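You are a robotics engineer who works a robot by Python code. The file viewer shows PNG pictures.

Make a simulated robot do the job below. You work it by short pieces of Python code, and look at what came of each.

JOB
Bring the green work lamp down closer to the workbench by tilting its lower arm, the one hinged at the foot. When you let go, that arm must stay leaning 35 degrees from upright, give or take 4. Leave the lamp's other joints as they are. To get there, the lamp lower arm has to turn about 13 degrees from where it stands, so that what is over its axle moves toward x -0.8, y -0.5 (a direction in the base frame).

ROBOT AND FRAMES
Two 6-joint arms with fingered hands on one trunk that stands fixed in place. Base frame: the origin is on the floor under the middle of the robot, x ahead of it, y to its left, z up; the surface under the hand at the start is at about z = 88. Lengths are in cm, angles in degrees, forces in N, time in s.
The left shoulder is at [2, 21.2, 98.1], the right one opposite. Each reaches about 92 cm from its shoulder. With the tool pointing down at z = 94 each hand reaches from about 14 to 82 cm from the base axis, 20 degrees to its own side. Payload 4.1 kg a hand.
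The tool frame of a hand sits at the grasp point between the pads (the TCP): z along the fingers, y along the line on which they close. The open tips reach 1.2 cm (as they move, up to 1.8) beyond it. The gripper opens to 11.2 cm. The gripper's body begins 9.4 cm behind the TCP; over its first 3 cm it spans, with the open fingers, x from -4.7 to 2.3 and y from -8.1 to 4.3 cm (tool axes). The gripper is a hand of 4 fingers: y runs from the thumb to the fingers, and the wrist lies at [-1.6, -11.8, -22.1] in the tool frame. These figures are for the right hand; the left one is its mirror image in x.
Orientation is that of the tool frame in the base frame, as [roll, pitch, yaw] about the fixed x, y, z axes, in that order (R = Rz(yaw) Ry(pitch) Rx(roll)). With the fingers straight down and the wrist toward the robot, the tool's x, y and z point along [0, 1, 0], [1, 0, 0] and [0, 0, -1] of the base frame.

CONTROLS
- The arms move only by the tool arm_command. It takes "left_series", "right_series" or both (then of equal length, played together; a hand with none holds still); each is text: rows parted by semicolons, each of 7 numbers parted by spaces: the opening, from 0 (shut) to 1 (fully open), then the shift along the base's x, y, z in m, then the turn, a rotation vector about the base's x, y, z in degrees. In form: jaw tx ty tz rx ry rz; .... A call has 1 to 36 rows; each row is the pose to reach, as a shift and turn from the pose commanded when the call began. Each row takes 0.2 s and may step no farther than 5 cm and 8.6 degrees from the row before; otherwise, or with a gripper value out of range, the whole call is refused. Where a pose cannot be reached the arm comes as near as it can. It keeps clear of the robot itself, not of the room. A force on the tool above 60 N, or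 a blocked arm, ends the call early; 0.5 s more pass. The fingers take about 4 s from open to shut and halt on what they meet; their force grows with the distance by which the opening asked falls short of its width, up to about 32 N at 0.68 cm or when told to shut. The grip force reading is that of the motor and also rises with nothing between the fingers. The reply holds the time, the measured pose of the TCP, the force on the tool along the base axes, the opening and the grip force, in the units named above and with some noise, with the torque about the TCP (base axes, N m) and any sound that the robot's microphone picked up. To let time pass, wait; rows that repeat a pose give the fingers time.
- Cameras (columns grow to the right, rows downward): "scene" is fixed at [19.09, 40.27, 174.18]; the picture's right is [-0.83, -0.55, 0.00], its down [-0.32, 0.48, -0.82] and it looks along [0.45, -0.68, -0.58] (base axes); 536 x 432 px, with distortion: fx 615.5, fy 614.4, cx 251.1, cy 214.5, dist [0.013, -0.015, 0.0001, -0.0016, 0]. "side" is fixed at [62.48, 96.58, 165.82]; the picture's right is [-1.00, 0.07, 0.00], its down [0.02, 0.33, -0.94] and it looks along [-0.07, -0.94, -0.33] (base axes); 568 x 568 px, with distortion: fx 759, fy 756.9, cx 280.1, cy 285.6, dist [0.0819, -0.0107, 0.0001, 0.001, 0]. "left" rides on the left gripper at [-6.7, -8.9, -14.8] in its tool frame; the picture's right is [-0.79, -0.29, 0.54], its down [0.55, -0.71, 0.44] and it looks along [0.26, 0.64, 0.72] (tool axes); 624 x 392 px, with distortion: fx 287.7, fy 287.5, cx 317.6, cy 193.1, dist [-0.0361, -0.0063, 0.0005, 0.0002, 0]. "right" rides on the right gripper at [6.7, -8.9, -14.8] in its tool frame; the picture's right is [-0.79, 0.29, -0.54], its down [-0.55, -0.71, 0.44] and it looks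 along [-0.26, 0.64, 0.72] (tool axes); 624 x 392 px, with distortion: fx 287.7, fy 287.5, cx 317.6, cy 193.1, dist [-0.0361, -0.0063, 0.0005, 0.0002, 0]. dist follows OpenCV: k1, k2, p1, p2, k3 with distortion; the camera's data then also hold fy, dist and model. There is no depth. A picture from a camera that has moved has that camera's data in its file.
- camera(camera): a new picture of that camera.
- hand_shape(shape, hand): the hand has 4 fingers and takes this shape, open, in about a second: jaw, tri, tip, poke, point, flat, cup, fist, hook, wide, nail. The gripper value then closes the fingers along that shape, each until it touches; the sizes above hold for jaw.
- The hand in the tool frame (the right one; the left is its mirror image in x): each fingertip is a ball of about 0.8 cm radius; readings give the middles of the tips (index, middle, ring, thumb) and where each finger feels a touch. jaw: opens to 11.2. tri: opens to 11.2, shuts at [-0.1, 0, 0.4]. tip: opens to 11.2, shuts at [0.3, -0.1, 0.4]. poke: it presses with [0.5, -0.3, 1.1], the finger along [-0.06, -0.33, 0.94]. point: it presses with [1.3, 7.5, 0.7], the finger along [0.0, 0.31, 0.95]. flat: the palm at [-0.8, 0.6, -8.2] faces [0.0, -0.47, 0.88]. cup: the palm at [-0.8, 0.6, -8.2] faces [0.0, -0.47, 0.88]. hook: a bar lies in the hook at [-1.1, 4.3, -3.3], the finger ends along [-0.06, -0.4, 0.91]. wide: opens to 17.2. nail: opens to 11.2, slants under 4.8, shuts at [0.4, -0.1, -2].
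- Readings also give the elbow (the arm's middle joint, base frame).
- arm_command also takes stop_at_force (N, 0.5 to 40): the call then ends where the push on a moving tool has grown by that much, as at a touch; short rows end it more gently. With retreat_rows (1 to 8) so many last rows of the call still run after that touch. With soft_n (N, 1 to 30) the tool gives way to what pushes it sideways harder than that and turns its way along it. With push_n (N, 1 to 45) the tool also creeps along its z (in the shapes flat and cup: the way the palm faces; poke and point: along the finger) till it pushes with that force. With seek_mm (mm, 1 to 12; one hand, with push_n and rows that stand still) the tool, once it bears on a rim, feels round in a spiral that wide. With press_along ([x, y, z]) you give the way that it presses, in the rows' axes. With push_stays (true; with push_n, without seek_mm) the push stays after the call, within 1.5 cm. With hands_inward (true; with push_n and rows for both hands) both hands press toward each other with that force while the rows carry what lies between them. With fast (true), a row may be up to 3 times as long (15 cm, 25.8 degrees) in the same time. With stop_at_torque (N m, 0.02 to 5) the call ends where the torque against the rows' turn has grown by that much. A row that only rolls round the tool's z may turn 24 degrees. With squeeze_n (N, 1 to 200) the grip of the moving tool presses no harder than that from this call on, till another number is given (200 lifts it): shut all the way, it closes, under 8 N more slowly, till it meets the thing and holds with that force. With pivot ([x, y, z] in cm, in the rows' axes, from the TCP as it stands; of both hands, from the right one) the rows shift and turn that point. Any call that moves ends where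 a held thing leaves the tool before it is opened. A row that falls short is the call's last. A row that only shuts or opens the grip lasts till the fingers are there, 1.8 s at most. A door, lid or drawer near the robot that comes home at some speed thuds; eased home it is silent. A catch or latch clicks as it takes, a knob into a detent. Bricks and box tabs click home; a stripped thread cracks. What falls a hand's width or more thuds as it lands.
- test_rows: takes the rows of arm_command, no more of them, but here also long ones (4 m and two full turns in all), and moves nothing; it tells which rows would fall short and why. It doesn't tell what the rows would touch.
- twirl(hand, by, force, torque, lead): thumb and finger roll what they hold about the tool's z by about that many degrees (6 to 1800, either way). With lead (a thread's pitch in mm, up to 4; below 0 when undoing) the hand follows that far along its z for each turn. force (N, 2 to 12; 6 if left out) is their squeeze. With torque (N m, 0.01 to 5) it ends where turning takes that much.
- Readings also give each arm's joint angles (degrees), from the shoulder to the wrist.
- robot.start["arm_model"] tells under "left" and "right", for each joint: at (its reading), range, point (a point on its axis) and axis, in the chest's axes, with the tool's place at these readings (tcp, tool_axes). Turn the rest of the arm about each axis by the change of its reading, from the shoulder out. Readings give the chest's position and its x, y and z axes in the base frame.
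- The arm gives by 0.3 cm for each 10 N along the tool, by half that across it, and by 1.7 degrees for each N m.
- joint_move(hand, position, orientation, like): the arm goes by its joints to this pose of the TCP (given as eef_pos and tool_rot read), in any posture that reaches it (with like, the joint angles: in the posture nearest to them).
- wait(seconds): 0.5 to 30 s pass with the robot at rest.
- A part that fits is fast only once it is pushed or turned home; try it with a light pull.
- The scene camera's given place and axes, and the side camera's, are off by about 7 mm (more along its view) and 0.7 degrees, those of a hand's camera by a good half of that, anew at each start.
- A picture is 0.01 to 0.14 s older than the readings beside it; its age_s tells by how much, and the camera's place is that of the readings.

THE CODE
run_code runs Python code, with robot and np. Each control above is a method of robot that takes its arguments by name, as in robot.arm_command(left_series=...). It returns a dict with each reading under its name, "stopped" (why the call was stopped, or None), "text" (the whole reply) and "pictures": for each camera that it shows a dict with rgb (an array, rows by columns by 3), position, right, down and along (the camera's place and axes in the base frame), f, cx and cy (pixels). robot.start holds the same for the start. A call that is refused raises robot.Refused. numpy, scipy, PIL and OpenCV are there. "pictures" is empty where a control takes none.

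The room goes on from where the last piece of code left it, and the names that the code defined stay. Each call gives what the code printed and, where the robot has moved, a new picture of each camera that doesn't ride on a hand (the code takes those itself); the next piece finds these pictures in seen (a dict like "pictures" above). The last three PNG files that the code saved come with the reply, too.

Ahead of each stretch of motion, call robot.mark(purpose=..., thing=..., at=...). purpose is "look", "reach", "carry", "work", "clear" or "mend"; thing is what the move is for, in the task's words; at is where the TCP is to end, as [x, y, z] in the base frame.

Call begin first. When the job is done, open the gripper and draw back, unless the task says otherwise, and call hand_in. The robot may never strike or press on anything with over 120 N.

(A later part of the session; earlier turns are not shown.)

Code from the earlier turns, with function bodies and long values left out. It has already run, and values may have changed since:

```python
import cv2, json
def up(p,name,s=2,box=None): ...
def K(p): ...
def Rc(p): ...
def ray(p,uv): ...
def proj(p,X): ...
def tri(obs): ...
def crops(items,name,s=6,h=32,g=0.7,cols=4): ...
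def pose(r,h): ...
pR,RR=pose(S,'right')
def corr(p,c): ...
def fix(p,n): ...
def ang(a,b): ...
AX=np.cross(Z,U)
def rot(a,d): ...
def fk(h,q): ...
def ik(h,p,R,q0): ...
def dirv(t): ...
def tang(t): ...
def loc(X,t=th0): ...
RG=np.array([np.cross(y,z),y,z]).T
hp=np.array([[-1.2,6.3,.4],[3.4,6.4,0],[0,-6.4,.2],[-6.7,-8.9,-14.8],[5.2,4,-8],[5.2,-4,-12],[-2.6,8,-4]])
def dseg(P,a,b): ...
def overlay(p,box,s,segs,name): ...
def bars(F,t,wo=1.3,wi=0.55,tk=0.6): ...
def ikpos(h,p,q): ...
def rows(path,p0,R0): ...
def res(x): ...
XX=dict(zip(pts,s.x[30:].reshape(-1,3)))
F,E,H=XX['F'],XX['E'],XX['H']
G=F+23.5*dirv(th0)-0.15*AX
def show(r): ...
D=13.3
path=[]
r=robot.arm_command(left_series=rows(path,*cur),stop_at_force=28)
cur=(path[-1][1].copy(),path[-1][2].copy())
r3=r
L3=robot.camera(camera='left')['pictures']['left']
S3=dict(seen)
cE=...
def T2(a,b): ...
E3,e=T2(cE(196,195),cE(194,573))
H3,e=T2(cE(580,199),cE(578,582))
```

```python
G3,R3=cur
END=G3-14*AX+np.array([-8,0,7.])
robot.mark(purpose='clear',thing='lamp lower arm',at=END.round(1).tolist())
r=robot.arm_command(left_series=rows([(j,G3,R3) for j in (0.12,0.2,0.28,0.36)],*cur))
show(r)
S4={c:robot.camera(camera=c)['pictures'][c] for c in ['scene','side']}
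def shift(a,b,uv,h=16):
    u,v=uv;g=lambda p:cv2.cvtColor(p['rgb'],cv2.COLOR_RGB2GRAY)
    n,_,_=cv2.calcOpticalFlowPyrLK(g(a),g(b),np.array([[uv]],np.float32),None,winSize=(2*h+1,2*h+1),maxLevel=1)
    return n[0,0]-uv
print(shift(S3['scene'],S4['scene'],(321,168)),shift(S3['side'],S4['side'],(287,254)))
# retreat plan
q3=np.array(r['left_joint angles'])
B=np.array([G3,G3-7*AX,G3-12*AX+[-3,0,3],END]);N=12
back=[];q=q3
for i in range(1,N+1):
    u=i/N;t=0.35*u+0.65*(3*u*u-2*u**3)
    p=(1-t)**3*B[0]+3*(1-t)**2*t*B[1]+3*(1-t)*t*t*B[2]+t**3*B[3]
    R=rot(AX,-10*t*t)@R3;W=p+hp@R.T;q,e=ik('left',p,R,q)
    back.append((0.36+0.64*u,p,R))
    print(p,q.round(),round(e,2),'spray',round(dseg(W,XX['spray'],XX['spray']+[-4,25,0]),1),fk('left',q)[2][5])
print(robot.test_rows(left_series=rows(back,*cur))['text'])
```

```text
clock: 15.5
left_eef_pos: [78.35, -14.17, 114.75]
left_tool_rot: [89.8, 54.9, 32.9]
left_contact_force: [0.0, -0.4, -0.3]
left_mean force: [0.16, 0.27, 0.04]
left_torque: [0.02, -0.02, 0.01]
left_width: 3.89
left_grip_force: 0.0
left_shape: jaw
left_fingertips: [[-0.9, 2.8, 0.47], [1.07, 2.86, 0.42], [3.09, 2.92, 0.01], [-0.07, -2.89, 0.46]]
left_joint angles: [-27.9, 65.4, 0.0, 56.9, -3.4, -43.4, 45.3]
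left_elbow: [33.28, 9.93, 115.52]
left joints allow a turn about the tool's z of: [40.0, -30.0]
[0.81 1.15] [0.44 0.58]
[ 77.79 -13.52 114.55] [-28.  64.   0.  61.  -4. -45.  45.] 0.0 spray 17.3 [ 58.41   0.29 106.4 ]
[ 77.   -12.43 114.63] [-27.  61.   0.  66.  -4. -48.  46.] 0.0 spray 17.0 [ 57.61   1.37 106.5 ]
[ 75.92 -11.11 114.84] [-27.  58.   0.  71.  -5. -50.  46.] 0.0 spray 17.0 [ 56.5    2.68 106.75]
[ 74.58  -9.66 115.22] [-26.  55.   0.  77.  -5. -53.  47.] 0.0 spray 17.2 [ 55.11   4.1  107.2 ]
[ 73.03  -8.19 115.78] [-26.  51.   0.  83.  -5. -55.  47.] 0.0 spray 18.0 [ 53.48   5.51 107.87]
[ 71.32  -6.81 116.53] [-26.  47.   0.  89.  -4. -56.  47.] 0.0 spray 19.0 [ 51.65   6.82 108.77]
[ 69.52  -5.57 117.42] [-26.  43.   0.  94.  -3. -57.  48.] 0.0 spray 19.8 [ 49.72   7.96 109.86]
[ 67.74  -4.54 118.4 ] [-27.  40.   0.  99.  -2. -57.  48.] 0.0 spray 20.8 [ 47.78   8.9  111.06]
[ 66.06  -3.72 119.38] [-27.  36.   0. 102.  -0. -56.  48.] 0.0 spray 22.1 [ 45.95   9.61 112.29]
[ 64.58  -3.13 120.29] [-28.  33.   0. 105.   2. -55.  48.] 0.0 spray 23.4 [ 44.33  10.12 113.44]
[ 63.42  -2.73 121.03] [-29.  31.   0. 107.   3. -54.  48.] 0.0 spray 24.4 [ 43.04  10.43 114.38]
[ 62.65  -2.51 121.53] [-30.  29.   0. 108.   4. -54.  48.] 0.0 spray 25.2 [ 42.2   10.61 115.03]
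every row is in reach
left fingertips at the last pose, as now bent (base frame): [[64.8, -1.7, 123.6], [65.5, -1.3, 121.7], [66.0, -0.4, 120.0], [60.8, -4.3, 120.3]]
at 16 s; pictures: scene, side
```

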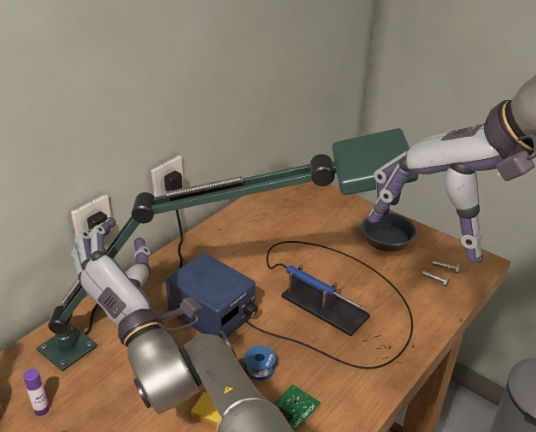

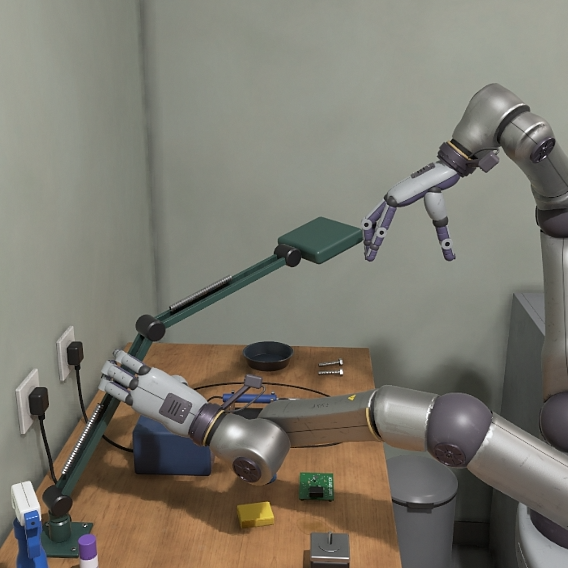

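```python
rb=[]
for i in range(1,N+1):
    u=i/N;t=0.35*u+0.65*(3*u*u-2*u**3)
    rb.append((1.0,pR+np.array([-6,3,0.])*t,RR))
ls,rs=rows(back,*cur),rows(rb,pR,RR)
tt=robot.test_rows(left_series=ls,right_series=rs)['text'];print(tt)
assert 'every row is in reach' in tt
robot.mark(purpose='clear',thing='lamp lower arm',at=END.round(1).tolist())
r=robot.arm_command(left_series=ls,right_series=rs);print(r['text'])
S5={c:robot.camera(camera=c)['pictures'][c] for c in ['scene','side']}
print('since release',shift(S4['scene'],S5['scene'],(322,169),12),shift(S4['side'],S5['side'],(287,254)))
def trk(a,b):
    o=[]
    for (p,uv),n in ((a,'scene'),(b,'side')):
        o.append((fix(S5[n],n),np.array(uv)+shift(p,S5[n],uv,12)))
    return tri(o)[0]
E5=trk(cE(196,195),cE(194,573));H5=trk(cE(580,199),cE(578,582))
for a,b in [(F,E5),(E5,H5),(F,H5)]: print(ang(a,b))
Q=rot(AX,ang(F,H5)[1]-ang(F,H)[1]);hh=[F+Q@(XX[k]-F) for k in ['h2','h1','h3']]
overlay(fix(S5['side'],'side'),(260,200,380,280),5,[(hh[0],hh[1],(255,0,0)),(hh[1],hh[2],(255,0,0))],'a.png')
```

```text
every row is in reach
left fingertips at the last pose, as now bent (base frame): [[64.8, -1.7, 123.6], [65.5, -1.3, 121.7], [66.0, -0.4, 120.0], [60.8, -4.3, 120.3]]
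right fingertips at the last pose, as now bent (base frame): [[33.8, -17.3, 129.9], [33.6, -19.6, 129.9], [33.2, -21.9, 130.3], [21.1, -16.5, 130.1]]
clock: 18.3
left_eef_pos: [62.72, -2.54, 121.59]
left_tool_rot: [89.2, 64.8, 32.3]
left_contact_force: [0.1, -0.6, 0.2]
left_torque: [0.0, 0.0, 0.04]
left_width: 10.37
left_grip_force: 0.0
left_shape: jaw
left_fingertips: [[-1.13, 6.25, 0.39], [1.14, 6.4, 0.3], [3.36, 6.37, -0.06], [0.02, -6.33, 0.23]]
left_joint angles: [-29.8, 29.4, 0.0, 107.7, 4.6, -54.0, 47.8]
left_elbow: [20.55, 21.88, 130.47]
right_eef_pos: [27.46, -17.55, 130.35]
right_tool_rot: [-180.0, 0.0, 81.0]
right_contact_force: [-0.2, 0.0, 0.1]
right_torque: [0.0, 0.01, -0.03]
right_width: 11.14
right_grip_force: 0.1
right_shape: jaw
right_fingertips: [[1.17, 6.27, 0.43], [-1.13, 6.39, 0.37], [-3.4, 6.38, 0.07], [0.04, -6.42, 0.14]]
right_joint angles: [-68.5, -6.8, 0.0, 87.7, -44.8, 103.3, 61.5]
right_elbow: [1.45, -34.56, 132.95]
left joints allow a turn about the tool's z of: [270.0, -30.0]
right joints allow a turn about the tool's z of: [20.0, -100.0]
chest position: [-0.01, -0.03, 98.08]
chest axes: [[1.0, 0.0, 0.0], [0.0, 1.0, 0.0], [0.0, 0.0, 1.0]]
since release [-0.  0.] [0. 0.]
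[  30.09   34.78 -148.17]
[  28.03   75.4  -147.11]
[  54.51   54.34 -147.52]
at 19 s; pictures: scene, side, a.png
```

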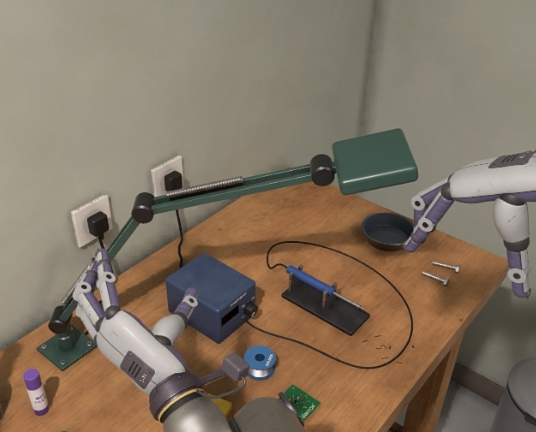

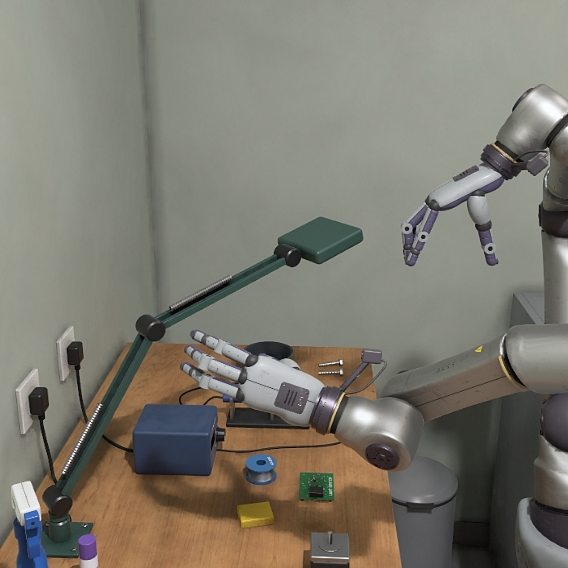

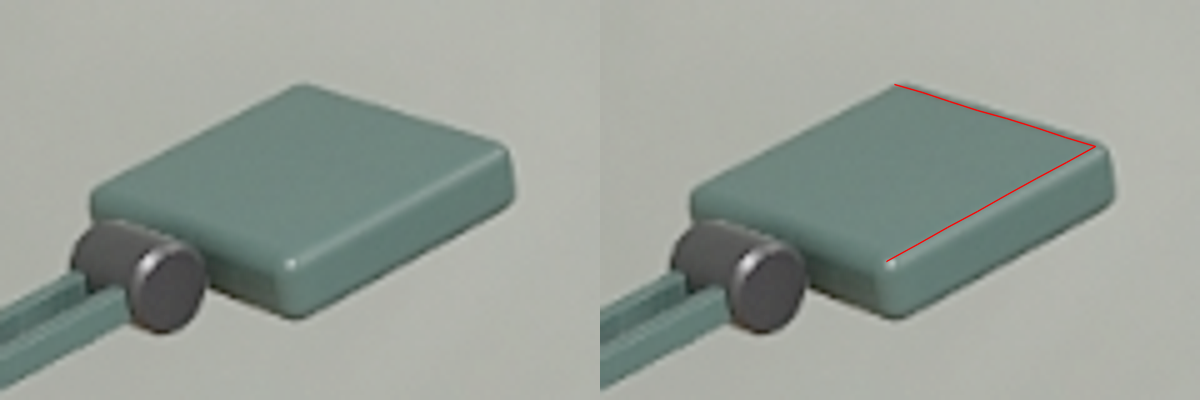

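Request:
hand_in()

```text
Handed in.
```

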